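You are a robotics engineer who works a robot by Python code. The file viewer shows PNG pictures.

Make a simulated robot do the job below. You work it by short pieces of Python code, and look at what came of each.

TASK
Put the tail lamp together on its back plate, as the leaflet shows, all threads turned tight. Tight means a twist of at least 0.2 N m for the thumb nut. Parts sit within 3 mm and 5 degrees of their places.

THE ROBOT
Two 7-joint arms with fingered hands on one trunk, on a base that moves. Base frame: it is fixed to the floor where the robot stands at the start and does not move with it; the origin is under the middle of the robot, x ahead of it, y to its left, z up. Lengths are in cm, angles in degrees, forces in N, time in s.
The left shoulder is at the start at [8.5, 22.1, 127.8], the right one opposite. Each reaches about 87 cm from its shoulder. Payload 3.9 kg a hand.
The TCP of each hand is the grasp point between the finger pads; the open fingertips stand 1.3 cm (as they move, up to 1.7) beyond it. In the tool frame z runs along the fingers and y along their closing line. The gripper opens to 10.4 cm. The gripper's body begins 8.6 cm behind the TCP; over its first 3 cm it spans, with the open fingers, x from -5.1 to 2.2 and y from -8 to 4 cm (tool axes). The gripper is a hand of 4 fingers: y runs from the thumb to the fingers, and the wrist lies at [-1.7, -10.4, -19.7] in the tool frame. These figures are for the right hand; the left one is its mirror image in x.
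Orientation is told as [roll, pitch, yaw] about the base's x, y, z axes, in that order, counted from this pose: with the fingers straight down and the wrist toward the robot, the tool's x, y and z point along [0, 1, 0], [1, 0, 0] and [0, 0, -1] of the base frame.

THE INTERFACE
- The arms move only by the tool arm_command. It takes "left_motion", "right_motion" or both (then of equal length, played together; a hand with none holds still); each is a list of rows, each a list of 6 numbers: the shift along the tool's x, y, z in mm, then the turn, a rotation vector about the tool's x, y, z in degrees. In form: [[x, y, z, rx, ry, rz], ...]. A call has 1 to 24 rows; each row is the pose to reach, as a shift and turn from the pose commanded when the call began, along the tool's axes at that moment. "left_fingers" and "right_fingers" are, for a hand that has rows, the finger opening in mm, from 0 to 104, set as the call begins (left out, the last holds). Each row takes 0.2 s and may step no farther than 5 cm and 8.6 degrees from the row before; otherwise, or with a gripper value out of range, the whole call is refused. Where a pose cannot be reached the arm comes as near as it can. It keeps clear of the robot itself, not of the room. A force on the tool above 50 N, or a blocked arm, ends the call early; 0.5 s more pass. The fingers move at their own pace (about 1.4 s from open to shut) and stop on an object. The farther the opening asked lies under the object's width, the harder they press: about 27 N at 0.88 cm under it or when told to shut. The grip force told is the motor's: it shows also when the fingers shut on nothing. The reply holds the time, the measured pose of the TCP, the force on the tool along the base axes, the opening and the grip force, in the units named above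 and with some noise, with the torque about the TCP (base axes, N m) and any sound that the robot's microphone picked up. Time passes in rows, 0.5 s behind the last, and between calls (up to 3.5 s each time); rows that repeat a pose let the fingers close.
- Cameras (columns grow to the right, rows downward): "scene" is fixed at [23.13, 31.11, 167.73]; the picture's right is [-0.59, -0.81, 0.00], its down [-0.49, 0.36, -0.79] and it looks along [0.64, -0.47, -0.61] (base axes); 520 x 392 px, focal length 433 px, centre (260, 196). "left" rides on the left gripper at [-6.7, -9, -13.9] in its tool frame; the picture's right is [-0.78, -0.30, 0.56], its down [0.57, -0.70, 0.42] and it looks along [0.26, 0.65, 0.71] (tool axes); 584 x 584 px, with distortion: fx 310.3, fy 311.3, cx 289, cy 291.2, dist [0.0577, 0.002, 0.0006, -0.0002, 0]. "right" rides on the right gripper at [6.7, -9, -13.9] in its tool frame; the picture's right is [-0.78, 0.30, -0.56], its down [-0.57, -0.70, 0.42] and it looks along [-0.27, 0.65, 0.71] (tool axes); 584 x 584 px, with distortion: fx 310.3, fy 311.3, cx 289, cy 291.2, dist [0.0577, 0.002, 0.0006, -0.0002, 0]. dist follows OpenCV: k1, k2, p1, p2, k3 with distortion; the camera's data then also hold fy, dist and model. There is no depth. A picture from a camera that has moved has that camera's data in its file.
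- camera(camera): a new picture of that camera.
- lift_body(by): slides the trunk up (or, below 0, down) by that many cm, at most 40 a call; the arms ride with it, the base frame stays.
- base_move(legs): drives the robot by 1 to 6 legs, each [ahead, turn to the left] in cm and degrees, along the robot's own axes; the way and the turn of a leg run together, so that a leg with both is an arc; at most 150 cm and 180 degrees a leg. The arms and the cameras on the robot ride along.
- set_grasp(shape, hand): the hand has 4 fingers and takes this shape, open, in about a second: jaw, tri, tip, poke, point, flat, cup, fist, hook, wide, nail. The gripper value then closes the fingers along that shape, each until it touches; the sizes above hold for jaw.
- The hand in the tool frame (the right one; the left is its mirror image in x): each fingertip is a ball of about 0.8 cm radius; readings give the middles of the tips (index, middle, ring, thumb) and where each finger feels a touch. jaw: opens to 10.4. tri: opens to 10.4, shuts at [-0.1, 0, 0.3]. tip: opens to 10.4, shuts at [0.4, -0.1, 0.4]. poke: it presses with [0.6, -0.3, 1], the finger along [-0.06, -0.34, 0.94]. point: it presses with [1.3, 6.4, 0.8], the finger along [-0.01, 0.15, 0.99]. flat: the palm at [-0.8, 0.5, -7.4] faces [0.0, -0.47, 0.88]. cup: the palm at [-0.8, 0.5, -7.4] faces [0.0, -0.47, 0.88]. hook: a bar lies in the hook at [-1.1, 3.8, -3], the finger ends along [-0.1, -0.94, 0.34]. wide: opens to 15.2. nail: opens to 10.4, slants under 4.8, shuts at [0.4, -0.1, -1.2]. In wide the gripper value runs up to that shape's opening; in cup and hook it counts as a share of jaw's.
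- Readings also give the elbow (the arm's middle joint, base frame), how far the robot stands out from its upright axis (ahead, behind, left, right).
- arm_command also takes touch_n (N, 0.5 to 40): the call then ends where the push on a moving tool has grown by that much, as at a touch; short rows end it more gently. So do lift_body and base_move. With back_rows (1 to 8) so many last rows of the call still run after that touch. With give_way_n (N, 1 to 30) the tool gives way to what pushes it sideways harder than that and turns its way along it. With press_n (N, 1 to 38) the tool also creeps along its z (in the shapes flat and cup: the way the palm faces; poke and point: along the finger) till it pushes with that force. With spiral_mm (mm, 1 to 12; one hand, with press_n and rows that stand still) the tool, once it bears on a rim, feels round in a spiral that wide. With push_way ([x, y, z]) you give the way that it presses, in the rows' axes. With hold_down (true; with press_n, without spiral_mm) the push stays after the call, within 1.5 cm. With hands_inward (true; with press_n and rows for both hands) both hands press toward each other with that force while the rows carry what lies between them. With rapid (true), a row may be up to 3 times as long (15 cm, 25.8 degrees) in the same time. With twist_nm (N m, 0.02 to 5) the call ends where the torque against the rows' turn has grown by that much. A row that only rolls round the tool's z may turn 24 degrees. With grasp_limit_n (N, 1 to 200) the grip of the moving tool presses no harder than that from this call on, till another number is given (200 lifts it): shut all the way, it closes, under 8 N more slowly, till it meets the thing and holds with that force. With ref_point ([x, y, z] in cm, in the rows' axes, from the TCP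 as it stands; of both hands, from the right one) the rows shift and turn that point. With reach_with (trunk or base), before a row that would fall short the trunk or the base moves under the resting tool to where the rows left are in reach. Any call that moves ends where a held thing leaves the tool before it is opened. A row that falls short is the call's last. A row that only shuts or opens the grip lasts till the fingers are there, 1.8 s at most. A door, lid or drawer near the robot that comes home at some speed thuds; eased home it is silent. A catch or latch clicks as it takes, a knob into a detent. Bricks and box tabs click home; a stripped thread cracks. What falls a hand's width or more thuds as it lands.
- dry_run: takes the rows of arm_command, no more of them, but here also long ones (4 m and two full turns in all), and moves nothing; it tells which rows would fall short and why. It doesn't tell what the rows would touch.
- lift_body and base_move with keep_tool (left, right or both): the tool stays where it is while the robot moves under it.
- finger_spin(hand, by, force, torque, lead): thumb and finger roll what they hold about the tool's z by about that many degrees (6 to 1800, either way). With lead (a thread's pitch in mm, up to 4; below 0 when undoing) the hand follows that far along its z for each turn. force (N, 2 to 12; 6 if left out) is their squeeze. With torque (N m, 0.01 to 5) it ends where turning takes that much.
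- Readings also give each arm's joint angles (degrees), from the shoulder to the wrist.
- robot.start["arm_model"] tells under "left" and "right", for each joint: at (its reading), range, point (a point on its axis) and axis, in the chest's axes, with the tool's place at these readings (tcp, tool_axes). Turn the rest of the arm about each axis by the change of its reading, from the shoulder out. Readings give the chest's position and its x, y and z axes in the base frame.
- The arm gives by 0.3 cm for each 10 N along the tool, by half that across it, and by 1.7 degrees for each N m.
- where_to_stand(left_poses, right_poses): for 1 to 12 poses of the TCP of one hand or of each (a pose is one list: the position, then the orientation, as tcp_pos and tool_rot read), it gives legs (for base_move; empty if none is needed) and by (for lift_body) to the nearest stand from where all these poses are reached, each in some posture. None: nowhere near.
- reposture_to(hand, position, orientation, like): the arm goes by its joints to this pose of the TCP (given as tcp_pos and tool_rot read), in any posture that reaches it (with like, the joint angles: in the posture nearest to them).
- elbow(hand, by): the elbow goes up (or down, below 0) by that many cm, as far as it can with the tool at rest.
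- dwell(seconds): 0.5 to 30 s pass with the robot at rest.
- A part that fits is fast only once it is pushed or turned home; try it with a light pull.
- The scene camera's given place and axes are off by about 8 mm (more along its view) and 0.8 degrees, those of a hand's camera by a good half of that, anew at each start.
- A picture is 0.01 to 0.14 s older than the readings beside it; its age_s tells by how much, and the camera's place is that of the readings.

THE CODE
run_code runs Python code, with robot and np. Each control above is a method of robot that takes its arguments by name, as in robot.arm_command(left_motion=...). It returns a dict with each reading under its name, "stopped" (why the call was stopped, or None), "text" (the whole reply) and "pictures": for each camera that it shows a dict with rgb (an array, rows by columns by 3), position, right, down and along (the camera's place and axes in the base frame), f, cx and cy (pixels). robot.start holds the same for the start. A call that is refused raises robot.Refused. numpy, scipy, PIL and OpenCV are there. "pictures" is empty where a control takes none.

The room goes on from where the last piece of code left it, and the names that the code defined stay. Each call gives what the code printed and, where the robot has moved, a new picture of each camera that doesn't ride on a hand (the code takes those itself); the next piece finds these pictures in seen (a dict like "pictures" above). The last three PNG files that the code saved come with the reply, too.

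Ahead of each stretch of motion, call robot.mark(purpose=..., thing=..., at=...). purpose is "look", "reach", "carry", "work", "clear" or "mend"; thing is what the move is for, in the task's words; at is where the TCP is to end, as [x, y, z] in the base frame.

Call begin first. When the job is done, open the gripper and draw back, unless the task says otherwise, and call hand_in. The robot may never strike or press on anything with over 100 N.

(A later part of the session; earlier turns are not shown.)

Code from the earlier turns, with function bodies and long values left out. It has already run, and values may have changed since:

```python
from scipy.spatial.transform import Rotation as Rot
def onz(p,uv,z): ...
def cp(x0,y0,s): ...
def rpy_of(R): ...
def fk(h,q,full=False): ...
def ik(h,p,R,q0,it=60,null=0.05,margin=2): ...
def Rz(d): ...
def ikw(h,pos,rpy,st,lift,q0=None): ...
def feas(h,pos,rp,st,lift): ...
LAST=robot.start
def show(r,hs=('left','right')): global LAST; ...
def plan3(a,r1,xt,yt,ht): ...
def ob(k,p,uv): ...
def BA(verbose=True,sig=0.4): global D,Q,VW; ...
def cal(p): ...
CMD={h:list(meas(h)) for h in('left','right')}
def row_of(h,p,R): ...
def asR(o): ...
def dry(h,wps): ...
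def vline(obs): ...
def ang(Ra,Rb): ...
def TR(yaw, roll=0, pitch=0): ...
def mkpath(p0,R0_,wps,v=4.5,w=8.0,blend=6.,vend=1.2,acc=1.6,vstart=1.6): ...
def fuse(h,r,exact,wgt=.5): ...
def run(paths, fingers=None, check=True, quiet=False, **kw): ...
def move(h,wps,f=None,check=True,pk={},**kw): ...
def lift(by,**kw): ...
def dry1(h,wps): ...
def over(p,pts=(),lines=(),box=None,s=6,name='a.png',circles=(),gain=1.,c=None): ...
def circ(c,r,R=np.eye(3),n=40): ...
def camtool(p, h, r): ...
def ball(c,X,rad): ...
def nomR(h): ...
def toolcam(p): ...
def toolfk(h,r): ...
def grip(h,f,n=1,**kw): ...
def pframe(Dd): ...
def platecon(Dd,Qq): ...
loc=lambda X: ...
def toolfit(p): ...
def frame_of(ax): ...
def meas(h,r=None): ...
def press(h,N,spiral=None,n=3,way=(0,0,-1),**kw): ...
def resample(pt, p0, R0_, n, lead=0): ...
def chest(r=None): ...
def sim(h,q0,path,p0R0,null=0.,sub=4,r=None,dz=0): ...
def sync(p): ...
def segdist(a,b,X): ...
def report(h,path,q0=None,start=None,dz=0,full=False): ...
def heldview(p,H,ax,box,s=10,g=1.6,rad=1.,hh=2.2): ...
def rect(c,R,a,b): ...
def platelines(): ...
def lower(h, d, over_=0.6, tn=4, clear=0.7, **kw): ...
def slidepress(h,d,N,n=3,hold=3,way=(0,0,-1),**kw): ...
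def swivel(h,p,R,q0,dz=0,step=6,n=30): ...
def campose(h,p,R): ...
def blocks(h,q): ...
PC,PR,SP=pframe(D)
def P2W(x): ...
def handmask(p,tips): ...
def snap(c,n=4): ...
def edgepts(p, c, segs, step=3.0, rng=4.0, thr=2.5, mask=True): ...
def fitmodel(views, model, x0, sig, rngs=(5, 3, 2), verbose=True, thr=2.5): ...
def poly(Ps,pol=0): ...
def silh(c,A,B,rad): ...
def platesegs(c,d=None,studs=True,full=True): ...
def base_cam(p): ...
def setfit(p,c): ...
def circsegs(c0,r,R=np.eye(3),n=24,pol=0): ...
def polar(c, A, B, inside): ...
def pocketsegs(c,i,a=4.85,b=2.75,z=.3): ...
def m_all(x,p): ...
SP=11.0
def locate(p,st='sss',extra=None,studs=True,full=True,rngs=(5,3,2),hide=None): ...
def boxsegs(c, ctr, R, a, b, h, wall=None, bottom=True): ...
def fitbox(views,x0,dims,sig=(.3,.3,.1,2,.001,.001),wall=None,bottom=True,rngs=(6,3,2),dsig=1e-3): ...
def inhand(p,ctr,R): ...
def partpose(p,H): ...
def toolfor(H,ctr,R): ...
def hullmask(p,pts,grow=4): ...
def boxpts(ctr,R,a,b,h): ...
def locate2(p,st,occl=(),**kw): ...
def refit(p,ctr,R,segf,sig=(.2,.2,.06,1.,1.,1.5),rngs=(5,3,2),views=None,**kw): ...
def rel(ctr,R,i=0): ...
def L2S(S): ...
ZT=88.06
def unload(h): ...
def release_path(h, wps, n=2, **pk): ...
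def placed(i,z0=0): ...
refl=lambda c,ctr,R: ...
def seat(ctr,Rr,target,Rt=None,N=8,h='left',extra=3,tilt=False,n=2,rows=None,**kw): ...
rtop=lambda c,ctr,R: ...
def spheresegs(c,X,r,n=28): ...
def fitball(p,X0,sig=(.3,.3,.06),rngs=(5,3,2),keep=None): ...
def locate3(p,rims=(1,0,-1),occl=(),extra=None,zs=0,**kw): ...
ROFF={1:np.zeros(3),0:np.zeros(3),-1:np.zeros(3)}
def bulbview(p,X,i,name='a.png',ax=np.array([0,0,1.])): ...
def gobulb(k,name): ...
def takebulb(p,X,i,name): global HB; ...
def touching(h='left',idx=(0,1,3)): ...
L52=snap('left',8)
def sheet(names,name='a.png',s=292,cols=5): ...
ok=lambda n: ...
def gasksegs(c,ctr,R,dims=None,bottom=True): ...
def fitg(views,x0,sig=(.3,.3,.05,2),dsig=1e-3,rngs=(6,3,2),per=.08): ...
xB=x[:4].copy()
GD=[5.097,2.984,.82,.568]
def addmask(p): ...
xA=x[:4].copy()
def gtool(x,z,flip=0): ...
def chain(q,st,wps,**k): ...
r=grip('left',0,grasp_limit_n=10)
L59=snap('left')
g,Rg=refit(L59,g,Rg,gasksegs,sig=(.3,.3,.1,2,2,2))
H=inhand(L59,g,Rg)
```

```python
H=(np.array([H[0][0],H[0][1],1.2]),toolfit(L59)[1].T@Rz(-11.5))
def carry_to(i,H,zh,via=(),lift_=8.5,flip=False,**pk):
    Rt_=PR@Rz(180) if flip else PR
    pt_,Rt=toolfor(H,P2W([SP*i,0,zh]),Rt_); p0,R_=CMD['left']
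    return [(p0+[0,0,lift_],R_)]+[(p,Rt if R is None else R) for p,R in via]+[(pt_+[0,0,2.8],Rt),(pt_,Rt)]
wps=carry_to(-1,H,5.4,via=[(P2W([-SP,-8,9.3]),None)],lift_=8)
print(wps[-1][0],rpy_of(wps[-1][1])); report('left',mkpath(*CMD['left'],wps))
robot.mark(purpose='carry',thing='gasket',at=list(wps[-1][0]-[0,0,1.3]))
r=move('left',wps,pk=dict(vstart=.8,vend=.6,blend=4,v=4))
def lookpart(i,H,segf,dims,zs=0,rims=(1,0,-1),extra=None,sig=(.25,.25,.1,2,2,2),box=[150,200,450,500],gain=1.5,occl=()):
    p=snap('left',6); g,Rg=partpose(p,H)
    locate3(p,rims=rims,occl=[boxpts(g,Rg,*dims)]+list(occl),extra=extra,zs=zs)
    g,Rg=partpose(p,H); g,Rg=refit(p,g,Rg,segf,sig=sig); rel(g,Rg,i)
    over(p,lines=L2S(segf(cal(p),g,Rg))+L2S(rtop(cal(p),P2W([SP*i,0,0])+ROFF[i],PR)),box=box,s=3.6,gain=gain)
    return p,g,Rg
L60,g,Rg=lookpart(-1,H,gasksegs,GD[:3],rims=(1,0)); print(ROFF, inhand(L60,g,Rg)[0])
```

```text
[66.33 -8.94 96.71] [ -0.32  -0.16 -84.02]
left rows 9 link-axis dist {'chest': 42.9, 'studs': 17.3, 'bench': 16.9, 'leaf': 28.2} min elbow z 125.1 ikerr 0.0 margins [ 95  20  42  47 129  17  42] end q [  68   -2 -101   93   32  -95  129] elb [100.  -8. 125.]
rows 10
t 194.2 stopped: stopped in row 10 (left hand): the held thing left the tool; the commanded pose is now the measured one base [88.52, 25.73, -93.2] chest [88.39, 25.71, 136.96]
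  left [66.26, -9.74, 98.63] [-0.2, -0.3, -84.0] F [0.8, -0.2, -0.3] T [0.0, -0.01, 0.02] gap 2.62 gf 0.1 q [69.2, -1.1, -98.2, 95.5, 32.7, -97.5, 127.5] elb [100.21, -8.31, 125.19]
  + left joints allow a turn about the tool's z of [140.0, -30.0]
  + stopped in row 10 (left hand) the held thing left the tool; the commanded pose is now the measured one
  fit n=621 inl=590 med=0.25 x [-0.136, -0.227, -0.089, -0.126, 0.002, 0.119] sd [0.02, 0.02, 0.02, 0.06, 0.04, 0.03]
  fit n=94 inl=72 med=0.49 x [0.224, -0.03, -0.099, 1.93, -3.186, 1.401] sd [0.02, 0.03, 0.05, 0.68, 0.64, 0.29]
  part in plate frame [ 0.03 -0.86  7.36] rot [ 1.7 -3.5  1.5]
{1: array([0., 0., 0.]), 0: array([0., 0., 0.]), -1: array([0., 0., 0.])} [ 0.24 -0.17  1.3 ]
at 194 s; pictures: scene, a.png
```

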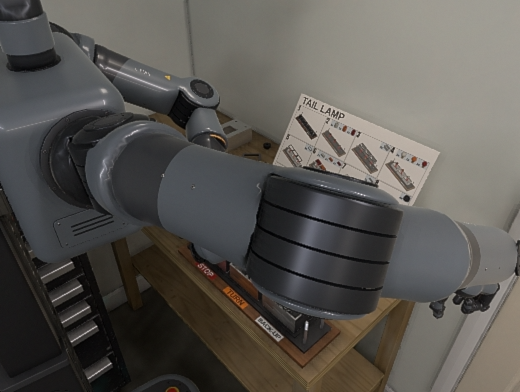

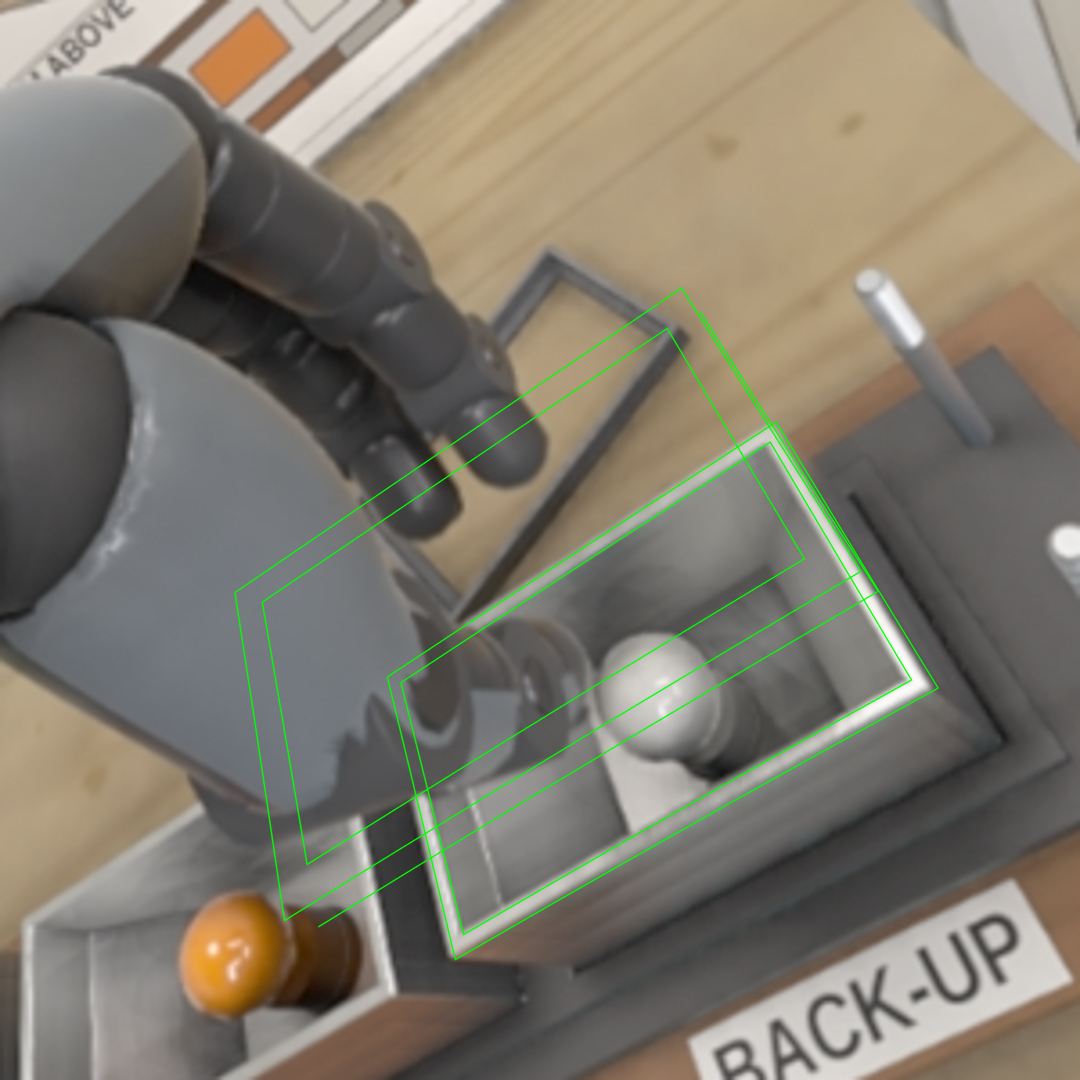

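```python
print(LAST['text'][:900])
over(L52,box=[0,60,130,210],s=8,gain=1.6,name='a.png');
over(L60,box=[220,240,380,400],s=7,gain=1.6,name='b.png');
over(L59,box=[240,370,360,480],s=9,gain=2,name='c.png');
```

```text
clock: 194.2
left_tcp_pos: [66.26, -9.74, 98.63]
left_tool_rot: [-0.2, -0.3, -84.0]
left_wrist_force: [0.8, -0.2, -0.3]
left_ft_torque: [0.0, -0.01, 0.02]
left_finger_gap: 2.62
left_gripper_force: 0.1
left_shape: tri
left_fingertips: [[-0.84, 1.99, 0.46], [1.05, 2.16, 0.45], [3.01, -0.7, -5.43], [0.03, -2.02, 0.28]]
left_joint angles: [69.2, -1.1, -98.2, 95.5, 32.7, -97.5, 127.5]
left_elbow: [100.21, -8.31, 125.19]
right_tcp_pos: [41.69, -24.16, 106.08]
right_tool_rot: [-0.1, -0.1, -104.0]
right_wrist_force: [0.7, 0.8, 0.6]
right_ft_torque: [-0.01, 0.0, 0.01]
right_finger_gap: 3.28
right_gripper_force: 0.1
right_shape: tri
right_fingertips: [[0.89, 2.44, 0.45], [-1.18, 2.42, 0.33], [-3.01, -0.73, -5.39], [-0.04, -2.46, 0.3]]
right_joint angles: [93.8, 100.4, -123.9, 99.1, -102.3, 23.1, -140.7]
right_elbow: [38.55, 13.76, 146.38]
left joints allow a turn about the tool's z of: [140.0, -30
at 194 s; pictures: a.png, b.png, c.png
```

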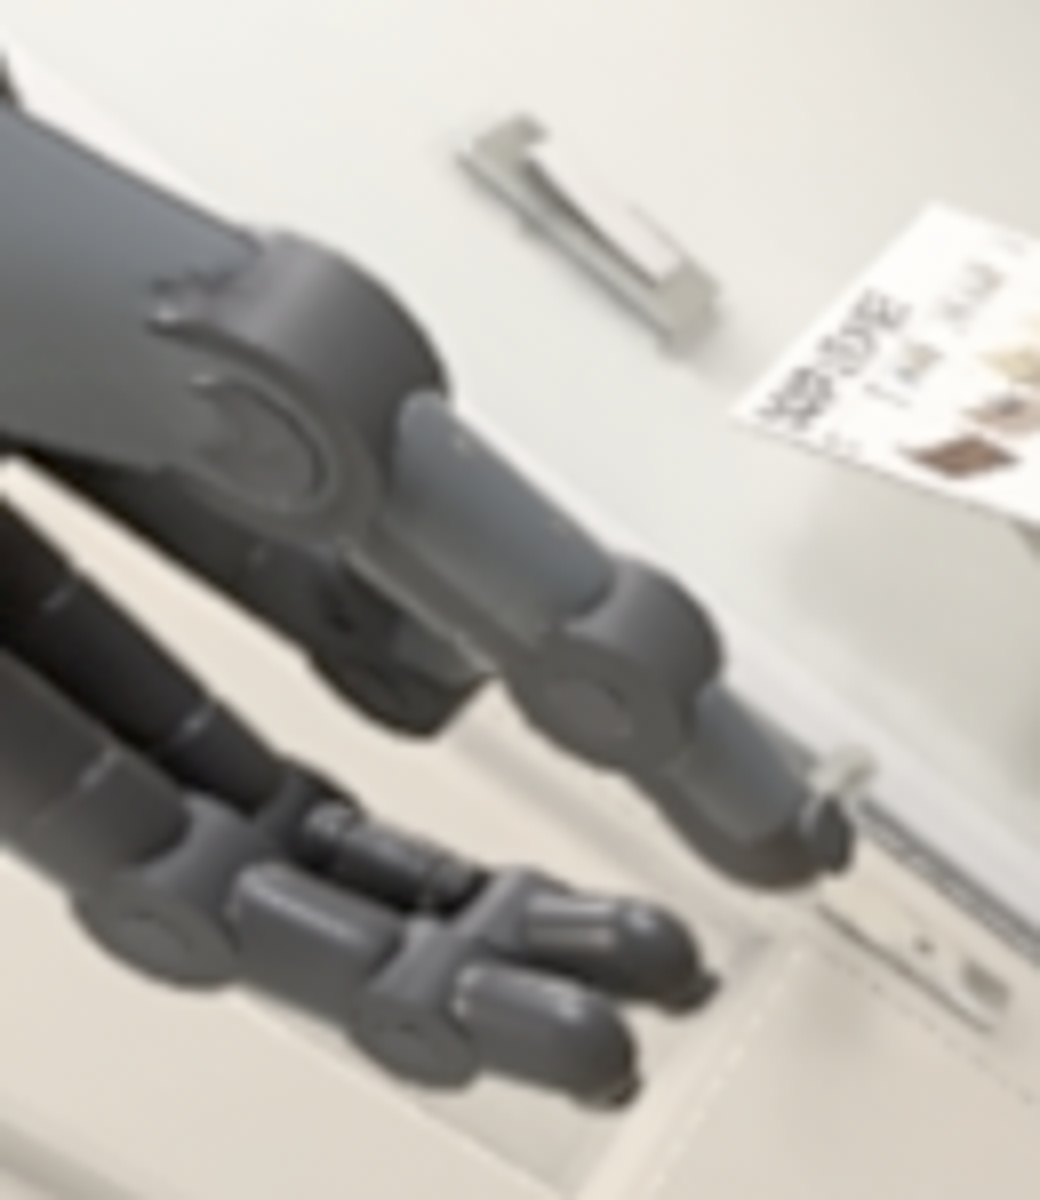

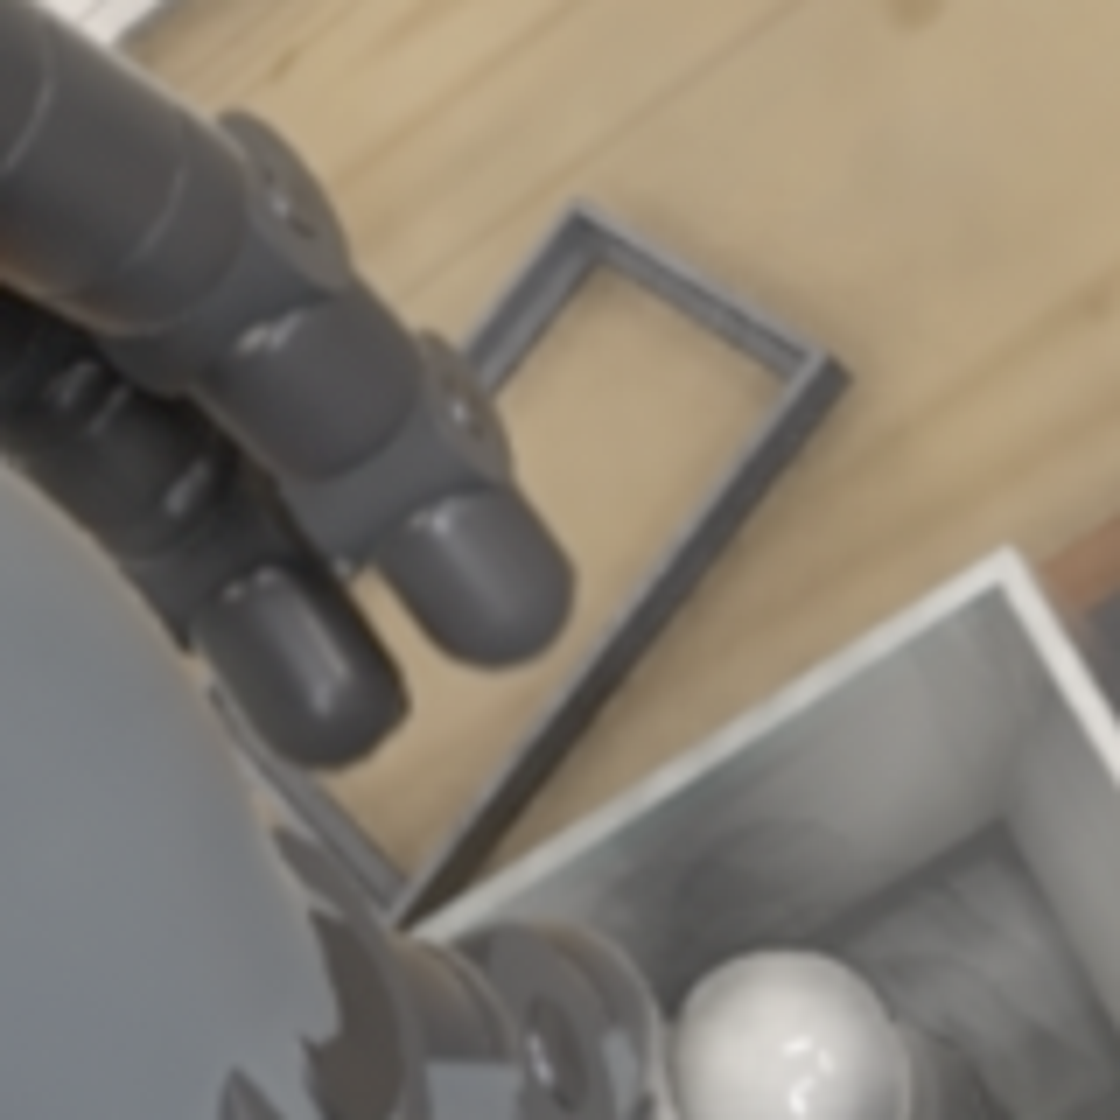

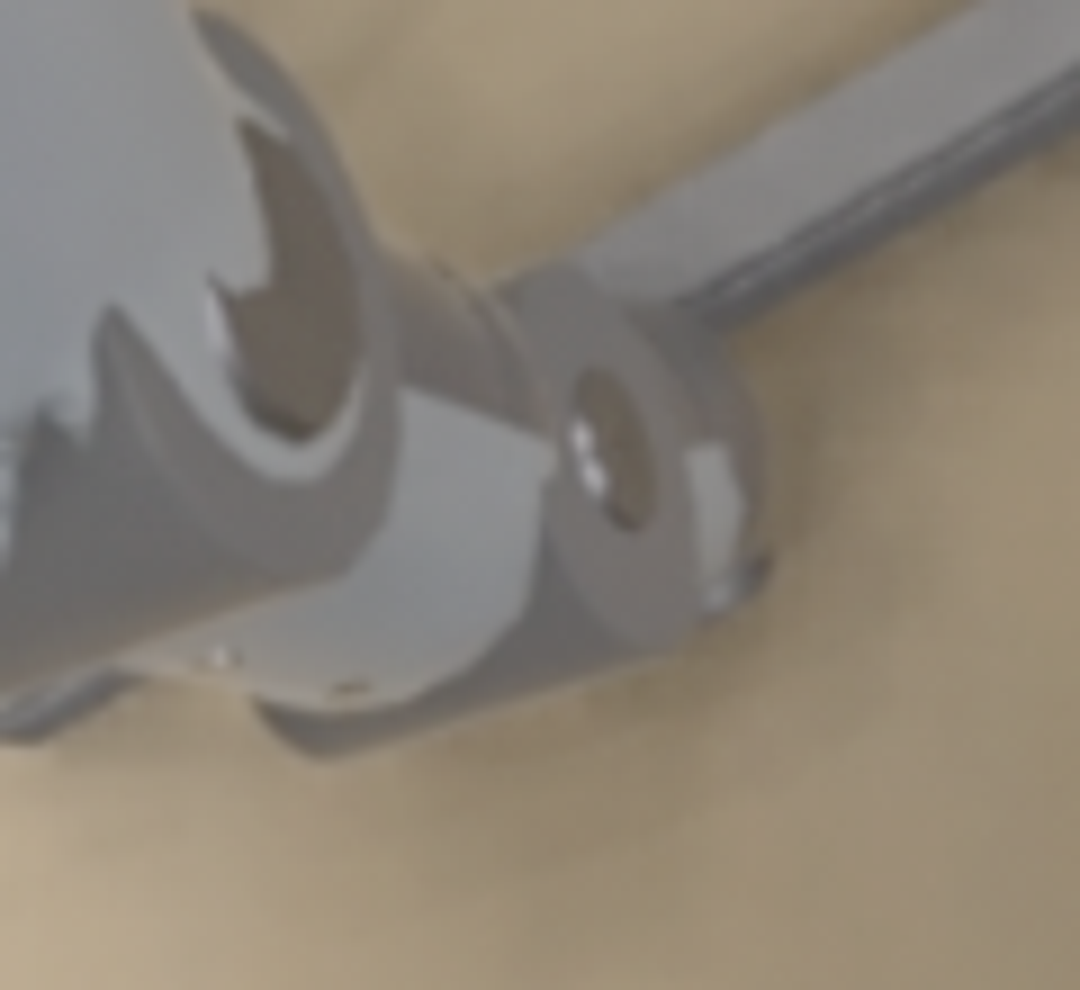

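```python
L60.pop('fit',None); L60['mask']=handmask(L60,L60['tips']); locate3(L60)
f=cp(220,240,7); c=cal(L60)
cs=np.array([onz(c,f(*u),ZT+.82) for u in [(577,198),(826,345),(395,922)]]); print(cs,np.linalg.norm(np.diff(cs,axis=0),axis=1))
ctr=(cs[0]+cs[2])/2; d=cs[2]-cs[1]; ya=np.degrees(np.arctan2(d[1],d[0])); print(ctr,ya)
def gaskup(c,ctr,R):
    a,b,hh,w=GD; W=lambda x,y,z: ctr+R@np.array([x,y,z]); cl=R.T@(c['position']-ctr); cs=[(a,b),(-a,b),(-a,-b),(a,-b)]; vis=[cl[1]>b,cl[0]<-a,cl[1]<-b,cl[0]>a]; S=[]
    for i in range(4):
        j=(i+1)%4; inn=lambda k,t:(cs[k][0]-np.sign(cs[k][0])*t,cs[k][1]-np.sign(cs[k][1])*t)
        if vis[i]: S+=[(W(*cs[i],0),W(*cs[j],0)),(W(*cs[i],hh),W(*cs[j],hh)),(W(*inn(i,.2),hh),W(*inn(j,.2),hh))]
        else: S+=[(W(*cs[i],hh),W(*cs[j],hh)),(W(*inn(i,.2),hh),W(*inn(j,.2),hh)),(W(*inn(i,w),0),W(*inn(j,w),0))]
    return S
gA,RgA=refit(L60,np.array([ctr[0],ctr[1],ZT]),Rz(ya),gaskup,sig=(.3,.3,.02,.1,.1,2),rngs=(2,2)); print(gA,np.degrees(Rot.from_matrix(RgA).as_rotvec()))
over(L60,lines=L2S(gaskup(cal(L60),gA,RgA)),box=[220,240,380,400],s=7,gain=1.6);
```

```text
  fit n=845 inl=758 med=0.30 x [-0.039, -0.188, -0.095, -0.039, -0.143, 0.179] sd [0.02, 0.02, 0.01, 0.05, 0.04, 0.02]
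[[ 67.22 -24.41  88.88]
 [ 64.35 -19.43  88.88]
 [ 73.06 -14.5   88.88]] [ 5.75 10.01]
[ 70.14 -19.46  88.88] 29.505552272305998
  fit n=89 inl=83 med=0.11 x [0.106, 0.037, -0.0, 0.01, -0.003, -0.706] sd [0.02, 0.02, 0.02, 0.1, 0.1, 0.34]
[ 70.24 -19.42  88.06] [ 0.01 -0.01 28.8 ]
at 194 s; pictures: a.png
```

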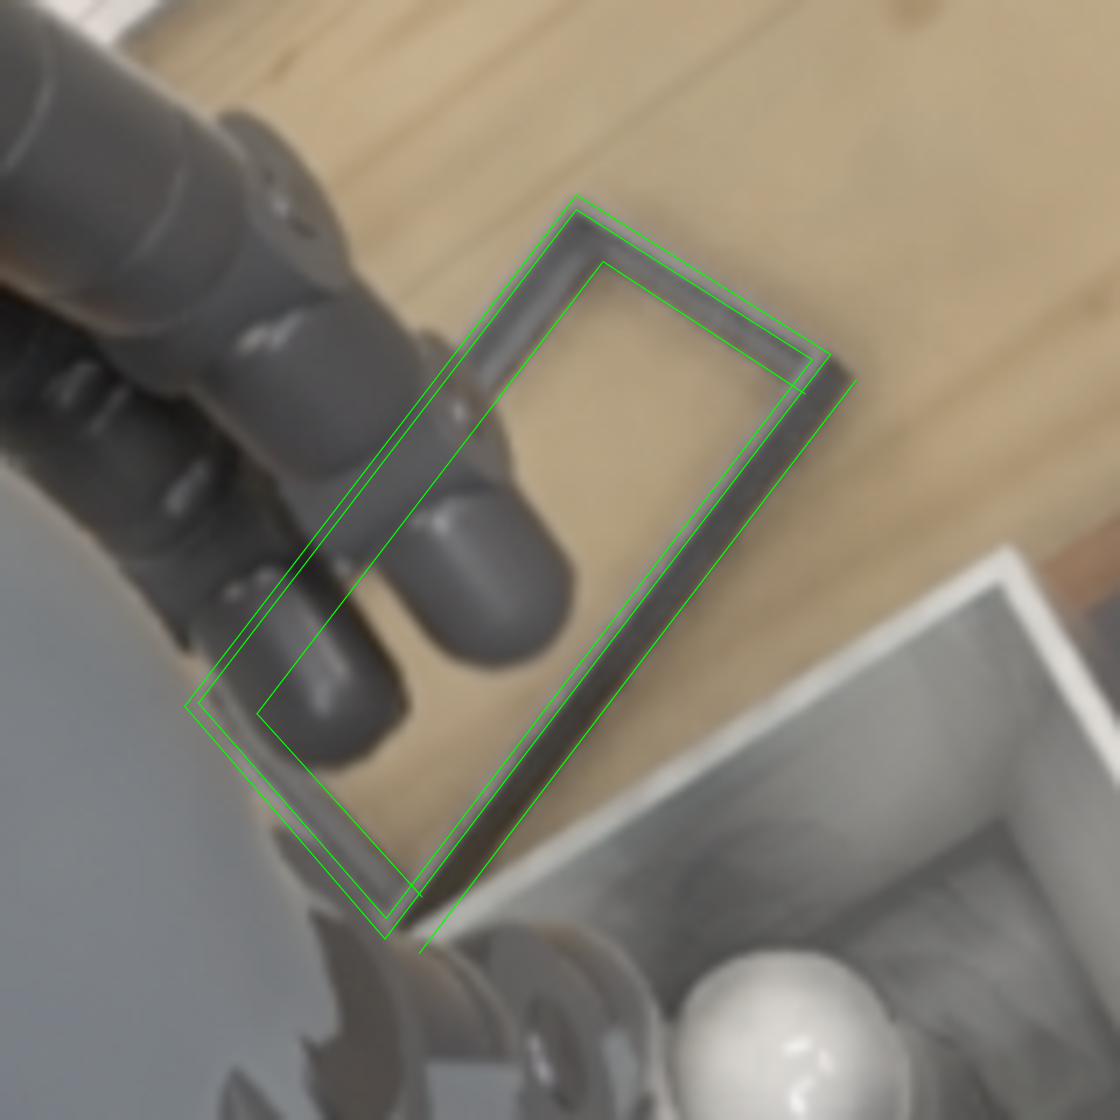

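```python
pB,RBg=gtool(xB,ZT+1.2); pB=pB+Rz(xB[3])@[.3,0,0]
robot.mark(purpose='reach',thing='gasket',at=list(pB))
r=robot.set_grasp(shape='nail',hand='left'); show(r,['left']); print(r['left_fingertips'])
r=move('left',[(pB+[-3,3,9],TR(-50)),(pB+[0,0,3.5],RBg)],f=66,pk=dict(vend=1.2))
print(LAST['left_fingertips'])
L61=snap('left'); c=cal(L61); pt_,Rt=toolfit(L61)
over(L61,pts=[pt_+Rt@np.array(t) for t in LAST['left_fingertips']],lines=L2S(gasksegs(c,xB[:3],Rz(xB[3]))),box=[150,200,450,500],s=3.8,gain=1.6);
```

```text
t 195.3 stopped: None base [88.52, 25.73, -93.2] chest [88.28, 25.75, 136.93]
  left [66.26, -9.82, 98.64] [-0.3, -0.3, -84.0] F [-1.1, 0.2, 0.1] T [-0.05, -0.02, 0.01] gap 9.65 gf 0.1 q [69.2, -1.2, -98.2, 95.3, 32.7, -97.4, 127.5] elb [100.21, -8.31, 125.19]
[[-1.2, 5.6, 0.34], [0.98, -0.38, -4.21], [3.01, -0.7, -5.43], [0.05, -5.79, 0.19]]
rows 9
t 197.6 stopped: None base [88.52, 25.73, -93.2] chest [88.3, 25.74, 136.9]
  left [80.15, -21.54, 92.89] [0.3, -0.3, -37.0] F [1.0, -0.3, 0.2] T [0.01, 0.01, 0.0] gap 6.61 gf 0.0 q [58.6, 9.1, -90.1, 83.1, 38.8, -105.1, 147.8] elb [106.37, -8.02, 121.91]
  + left joints allow a turn about the tool's z of [260.0, -40.0]
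  err [-0.07 -0.07  0.1 ] [ 0.08 -0.13 -0.02]
[[-1.08, 3.93, 0.06], [1.08, -0.33, -4.59], [3.01, -0.7, -5.43], [0.02, -4.08, -0.11]]
at 198 s; pictures: scene, a.png
```

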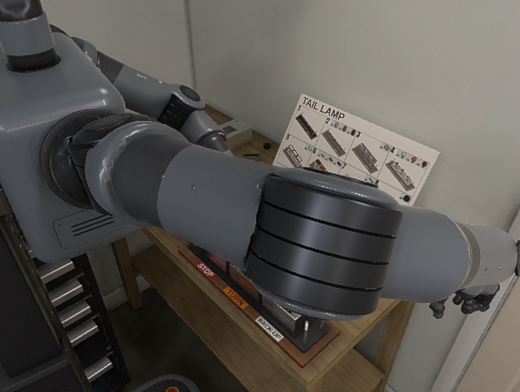

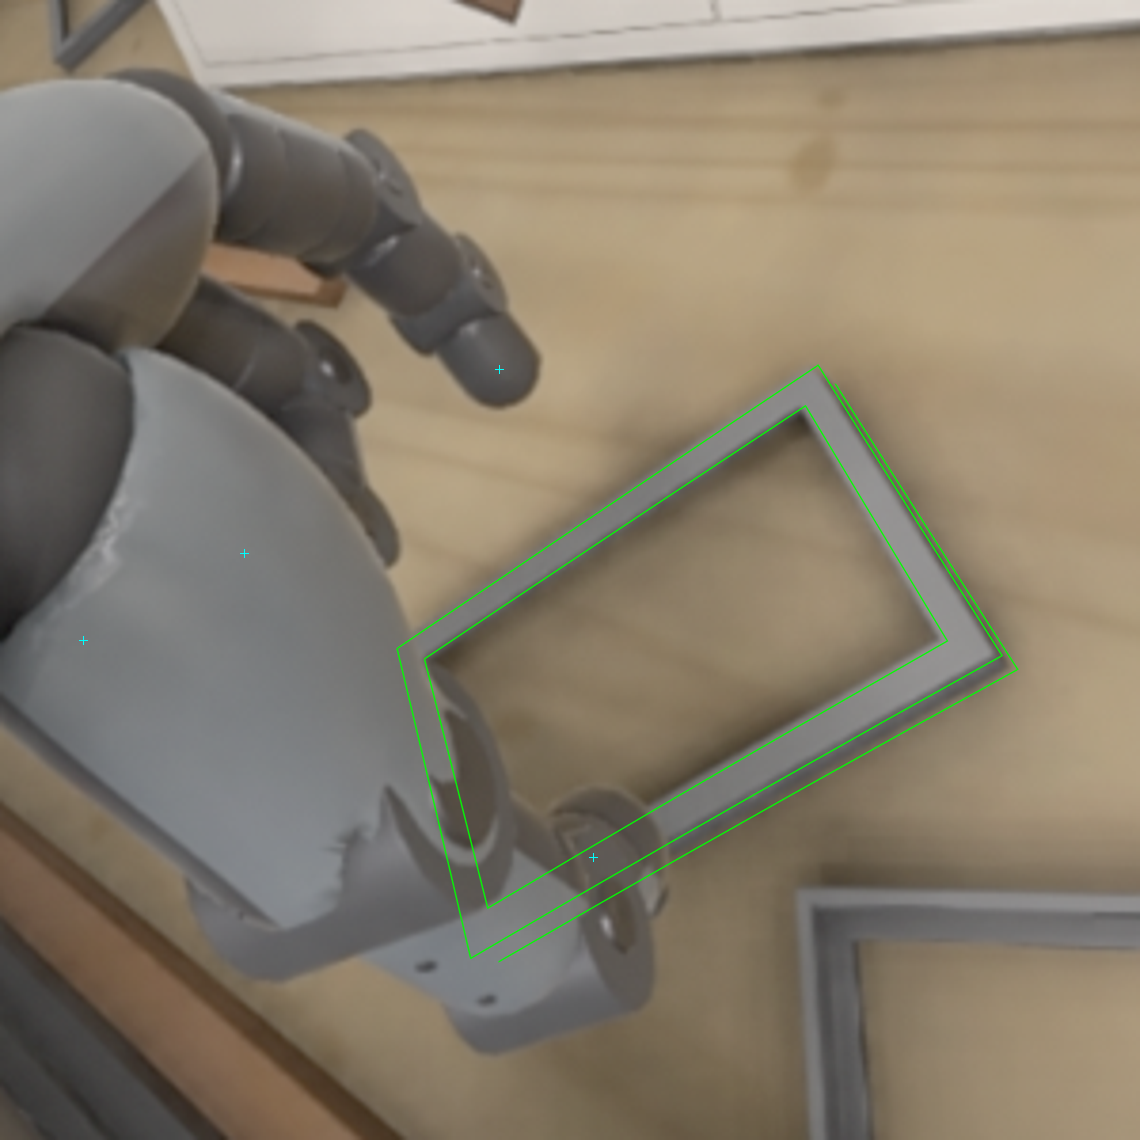

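```python
def nailtool(c,yaw_long,zh,along=0,across=0,sk=7.5,off=(.52,0.05)):
    R=TR(yaw_long-90+sk); ax=Rz(yaw_long)@[1,0,0]; ay=Rz(yaw_long-90)@[1,0,0]
    return np.array([c[0],c[1],ZT+zh])+ax*along+ay*across+R@[off[0],off[1],0],R
g,Rg=refit(L61,np.r_[xB[:2],ZT],Rz(xB[3]),gasksegs,sig=(.3,.3,.02,.1,.1,2)); print(g)
pB,RBg=nailtool(g,xB[3],.75,along=.55,across=.05)
report('left',mkpath(*CMD['left'],[(pB+[0,0,1.2],RBg),(pB,RBg)]))
r=move('left',[(pB+[0,0,1.5],RBg),(pB-[0,0,.25],RBg)],f=62,touch_n=3,pk=dict(v=1.2,vend=.25,blend=.8,acc=.3,vstart=1.2,w=4))
print(meas('left')[0]-[0,0,ZT],LAST['left_fingertips'])
L62=snap('left'); over(L62,lines=L2S(gasksegs(cal(L62),g,Rg)),box=[180,240,420,480],s=4,gain=1.5);
```

```text
fit n=217 inl=192 med=0.15 x [0.102, 0.032, -0.011, 0.049, 0.024, 0.067] sd [0.01, 0.01, 0.02, 0.1, 0.1, 0.14]
[ 80.28 -21.6   88.05]
left rows 4 link-axis dist {'chest': 38.6, 'studs': 18.0, 'bench': 15.0, 'leaf': 28.6} min elbow z 119.9 ikerr 0.0 margins [112  28  55  61 124   9  18] end q [  54    5  -91   75   38 -103  153] elb [105.  -7. 120.]
rows 6
t 199.8 stopped: stopped in row 5 (left hand): the force on the tool changed by as much as was asked; the commanded pose now lies on the row's line, as far along as the tool got base [88.52, 25.73, -93.2] chest [88.29, 25.76, 136.9]
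  left [80.96, -20.88, 89.74] [-0.1, -0.2, -29.8] F [-1.1, 0.2, 0.9] T [0.0, 0.05, -0.04] gap 6.6 gf 9.7 q [54.9, 6.0, -90.1, 76.7, 38.2, -104.5, 152.5] elb [105.03, -6.61, 120.03]
  + left_touch [None, None, None, [-0.5, -2.86, 0.77]]
  + left joints allow a turn about the tool's z of [250.0, -40.0]
  + stopped in row 5 (left hand) the force on the tool changed by as much as was asked; the commanded pose now lies on the row's line, as far along as the tool got
[ 81.08 -20.8    1.56] [[-0.94, 2.71, -0.18], [1.07, -0.2, -5.84], [2.98, -0.57, -6.54], [-0.03, -2.81, -0.3]]
at 200 s; pictures: scene, a.png
```

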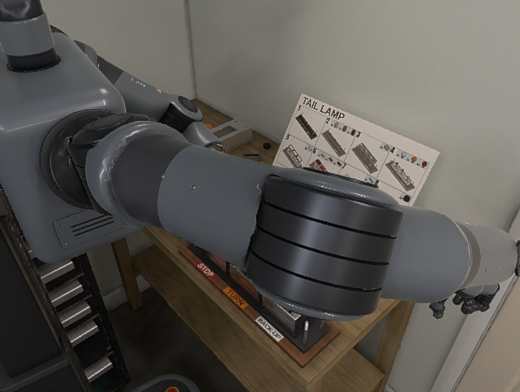

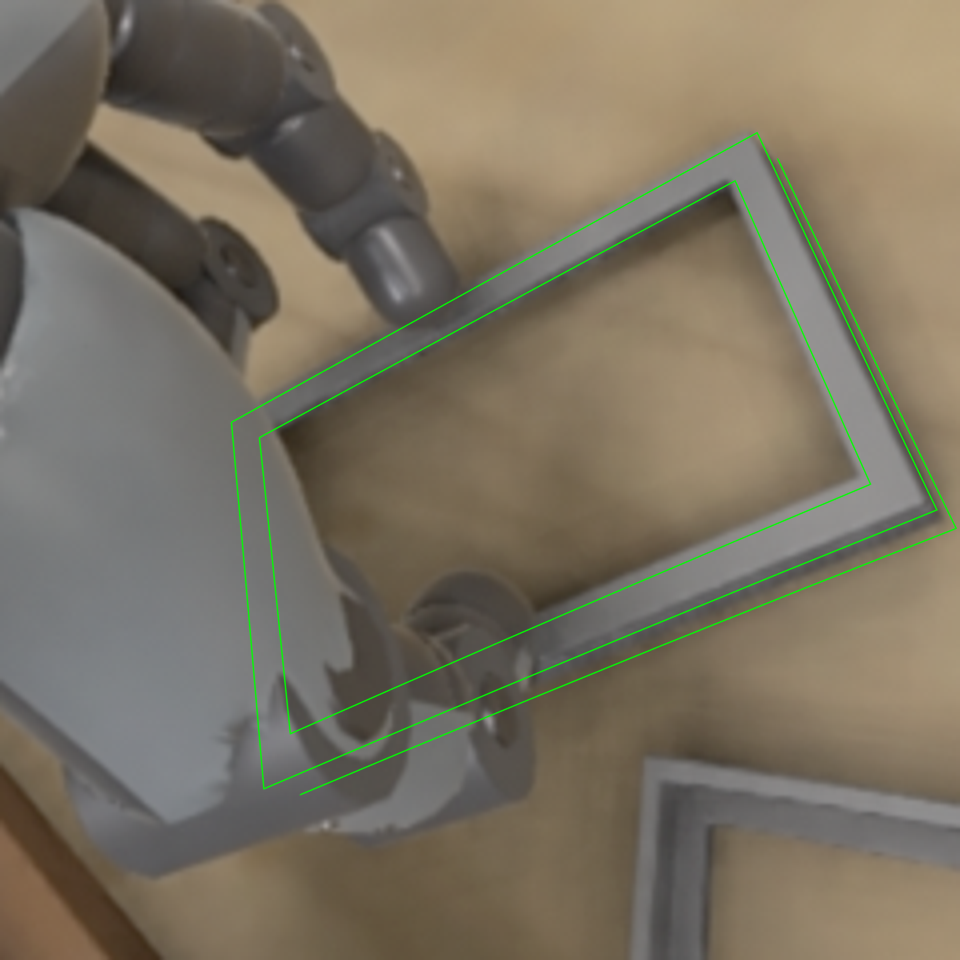

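```python
g,Rg=refit(L62,g,Rg,gasksegs,sig=(.3,.3,.02,.1,.1,2)); yb=np.degrees(np.arctan2(Rg[1,0],Rg[0,0])); print(g,yb)
pB,RBg=nailtool(g,yb,.75,along=.55,across=0,off=(.52,-.05))
robot.mark(purpose='mend',thing='gasket',at=list(pB))
p0=CMD['left'][0]; top=np.r_[pB[:2],p0[2]+.45]
pt=[(top,RBg)]*3+mkpath(top,RBg,[(pB-[0,0,.1],RBg)],v=.4,vend=.2,vstart=.4,acc=.1)
r=run({'left':pt},{'left':72},touch_n=3)
print(meas('left')[0]-[0,0,ZT],LAST['left_fingertips'])
L62=snap('left'); over(L62,lines=L2S(gasksegs(cal(L62),g,Rg)),box=[180,240,420,480],s=4,gain=1.5);
```

```text
fit n=203 inl=194 med=0.15 x [0.151, -0.01, -0.023, 0.079, 0.044, 0.029] sd [0.01, 0.01, 0.02, 0.1, 0.1, 0.11]
[ 80.43 -21.61  88.03] 53.215072422914695
t 202.0 stopped: stopped in row 8 (left hand): the force on the tool changed by as much as was asked; the commanded pose now lies on the row's line, as far along as the tool got base [88.52, 25.73, -93.2] chest [88.28, 25.76, 136.9]
  left [80.71, -20.88, 89.21] [-0.3, 0.0, -29.2] F [0.1, 0.2, 0.5] T [-0.01, 0.02, -0.02] gap 7.17 gf 0.0 q [54.5, 5.2, -90.2, 75.2, 37.9, -104.1, 152.6] elb [104.73, -6.21, 120.02]
  + left_touch [None, None, None, [-0.49, -4.94, 1.21]]
  + left joints allow a turn about the tool's z of [240.0, -40.0]
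  + stopped in row 8 (left hand) the force on the tool changed by as much as was asked; the commanded pose now lies on the row's line, as far along as the tool got
[ 80.76 -20.65   1.03] [[-1.09, 4.34, 0.41], [1.04, -0.33, -4.6], [2.99, -0.64, -5.38], [0.01, -4.52, 0.25]]
at 202 s; pictures: scene, a.png
```

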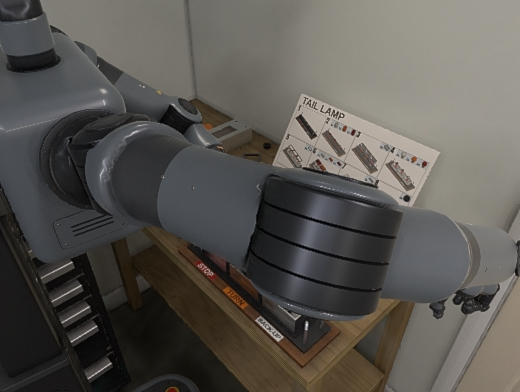

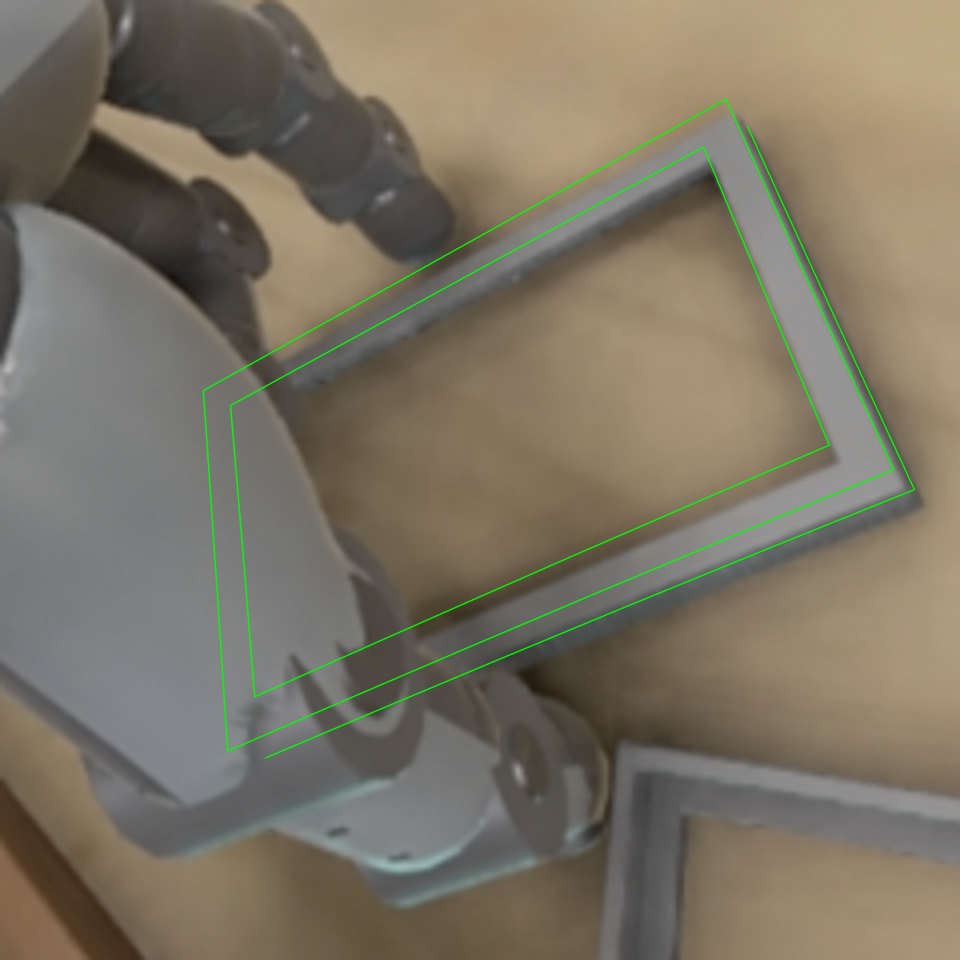

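```python
g,Rg=refit(L62,g+Rg@[0,.25,0],Rg,gasksegs,sig=(.3,.3,.02,.1,.1,2)); yb=np.degrees(np.arctan2(Rg[1,0],Rg[0,0])); H=inhand(L62,g,Rg); print(g,yb,H[0])
a,Ra=meas('left'); pB,RBg=nailtool(g,yb,.75,along=.55,across=0,off=(.52,.0)); print(a,pB,CMD['left'][0])
p0,R_=CMD['left']; d=np.r_[(pB-a)[:2],-.4]; print(d)
robot.mark(purpose='reach',thing='gasket',at=list(p0+d))
r=run({'left':[(p0+d*.4,R_),(p0+d,R_),(p0+d,R_)]},{'left':66})
print(meas('left')[0]-[0,0,ZT],LAST['left_fingertips'])
L63=snap('left'); over(L63,lines=L2S(gasksegs(cal(L63),g,Rg)),box=[180,240,420,480],s=4,gain=1.5);
```

```text
fit n=208 inl=197 med=0.16 x [-0.014, -0.03, -0.03, 0.095, 0.057, -0.067] sd [0.01, 0.01, 0.02, 0.1, 0.09, 0.13]
[ 80.22 -21.49  88.  ] 53.148137689663486 [-1.   -0.06  1.09]
[ 80.76 -20.65  89.09] [ 80.8  -20.6   88.81] [ 80.76 -20.65  89.09]
[ 0.04  0.05 -0.4 ]
t 203.1 stopped: None base [88.52, 25.73, -93.2] chest [88.41, 25.95, 136.91]
  left [80.59, -20.53, 89.12] [-0.4, 0.1, -29.4] F [-2.7, 1.6, 6.1] T [0.03, 0.17, -0.02] gap 6.9 gf 9.4 q [54.2, 5.2, -90.2, 75.4, 37.7, -103.7, 152.8] elb [104.5, -6.14, 119.8]
  + left_touch [[-1.07, 3.01, 0.39], None, None, [-0.16, -3.52, 0.57]]
  + left joints allow a turn about the tool's z of [240.0, -40.0]
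  err [-0.23  0.09  0.46] [-0.28  0.55  0.  ]
[ 80.57 -20.52   1.09] [[-1.02, 3.35, 0.18], [1.11, -0.28, -5.19], [3.0, -0.72, -5.98], [0.04, -3.67, 0.01]]
at 203 s; pictures: scene, a.png
```

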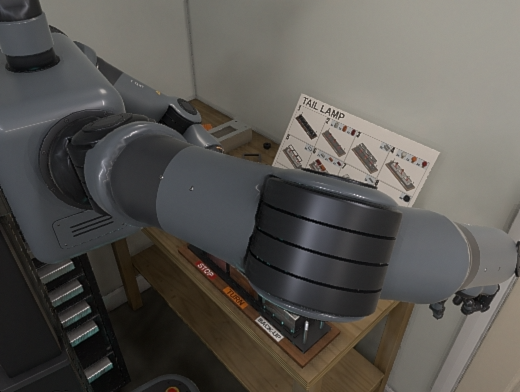

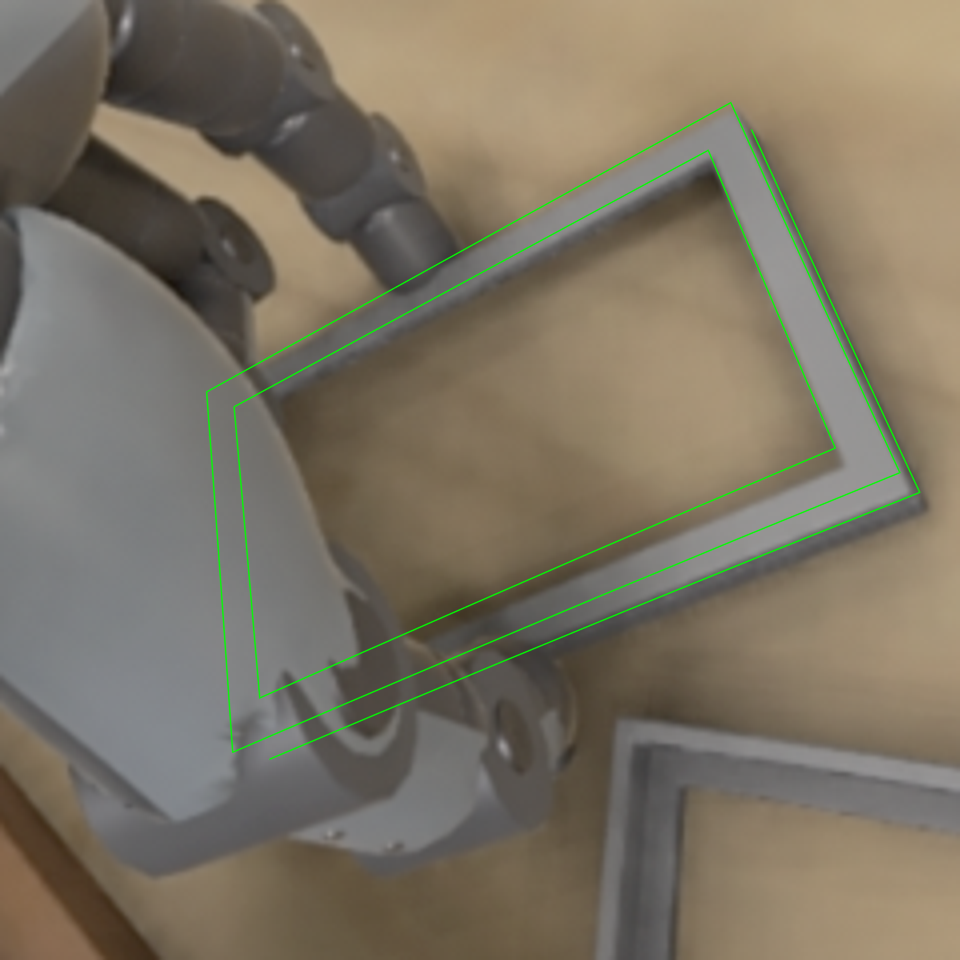

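```python
g,Rg=refit(L63,g+Rg@[0,.15,0],Rg,gasksegs,sig=(.3,.3,.02,.3,.3,2)); H=inhand(L63,g,Rg); print(g,np.degrees(Rot.from_matrix(Rg).as_rotvec()),H[0])
a,Ra=meas('left'); p0,R_=CMD['left']; print(p0,a)
robot.mark(purpose='carry',thing='gasket',at=list(P2W([0,0,5.2])))
r=run({'left':[(a-[0,0,.1],R_),(a+[0,0,.3],R_),(a+[0,0,.7],R_),(a+[0,0,1.],R_)]},{'left':0},grasp_limit_n=5)
print(meas('left')[0]-[0,0,ZT],LAST['left_fingertips'])
L64=snap('left'); g,Rg=refit(L64,*partpose(L64,H),gasksegs,sig=(.3,.3,.15,3,3,2)); H2=inhand(L64,g,Rg); print(g,np.degrees(Rot.from_matrix(Rg).as_rotvec()),H2[0])
over(L64,lines=L2S(gasksegs(cal(L64),g,Rg)),box=[180,240,420,480],s=4,gain=1.5);
```

```text
fit n=198 inl=188 med=0.18 x [-0.094, 0.018, 0.037, -0.645, -0.606, -0.291] sd [0.01, 0.01, 0.02, 0.24, 0.23, 0.15]
[ 80.   -21.39  88.03] [-0.61 -0.25 52.86] [-1.03 -0.06  1.12]
[ 80.69 -20.56  88.92] [ 80.57 -20.52  89.15]
t 204.2 stopped: None base [88.52, 25.73, -93.1] chest [88.42, 25.84, 136.94]
  left [80.83, -20.58, 90.08] [-0.2, -0.2, -29.2] F [-0.1, -0.2, 0.7] T [0.03, 0.01, -0.02] gap 6.9 gf 5.1 q [54.6, 5.8, -89.4, 76.8, 37.8, -105.4, 152.6] elb [105.12, -6.54, 119.74]
  + left_touch [[-0.93, 2.85, 0.17], None, None, [-0.16, -3.05, 0.27]]
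  + left joints allow a turn about the tool's z of [250.0, -40.0]
  err [ 0.29 -0.14 -0.11] [-0.21 -0.07  0.16]
[ 80.86 -20.66   1.98] [[-0.99, 3.65, 0.17], [1.15, -0.22, -5.65], [2.95, -0.54, -6.44], [-0.01, -3.81, 0.16]]
  fit n=233 inl=200 med=0.17 x [0.015, 0.031, 0.121, 3.289, -1.468, 0.847] sd [0.03, 0.02, 0.06, 0.44, 0.41, 0.19]
[ 80.32 -21.5   89.04] [ 1.54 -3.56 53.81] [-0.99 -0.07  1.  ]
at 204 s; pictures: scene, a.png
```

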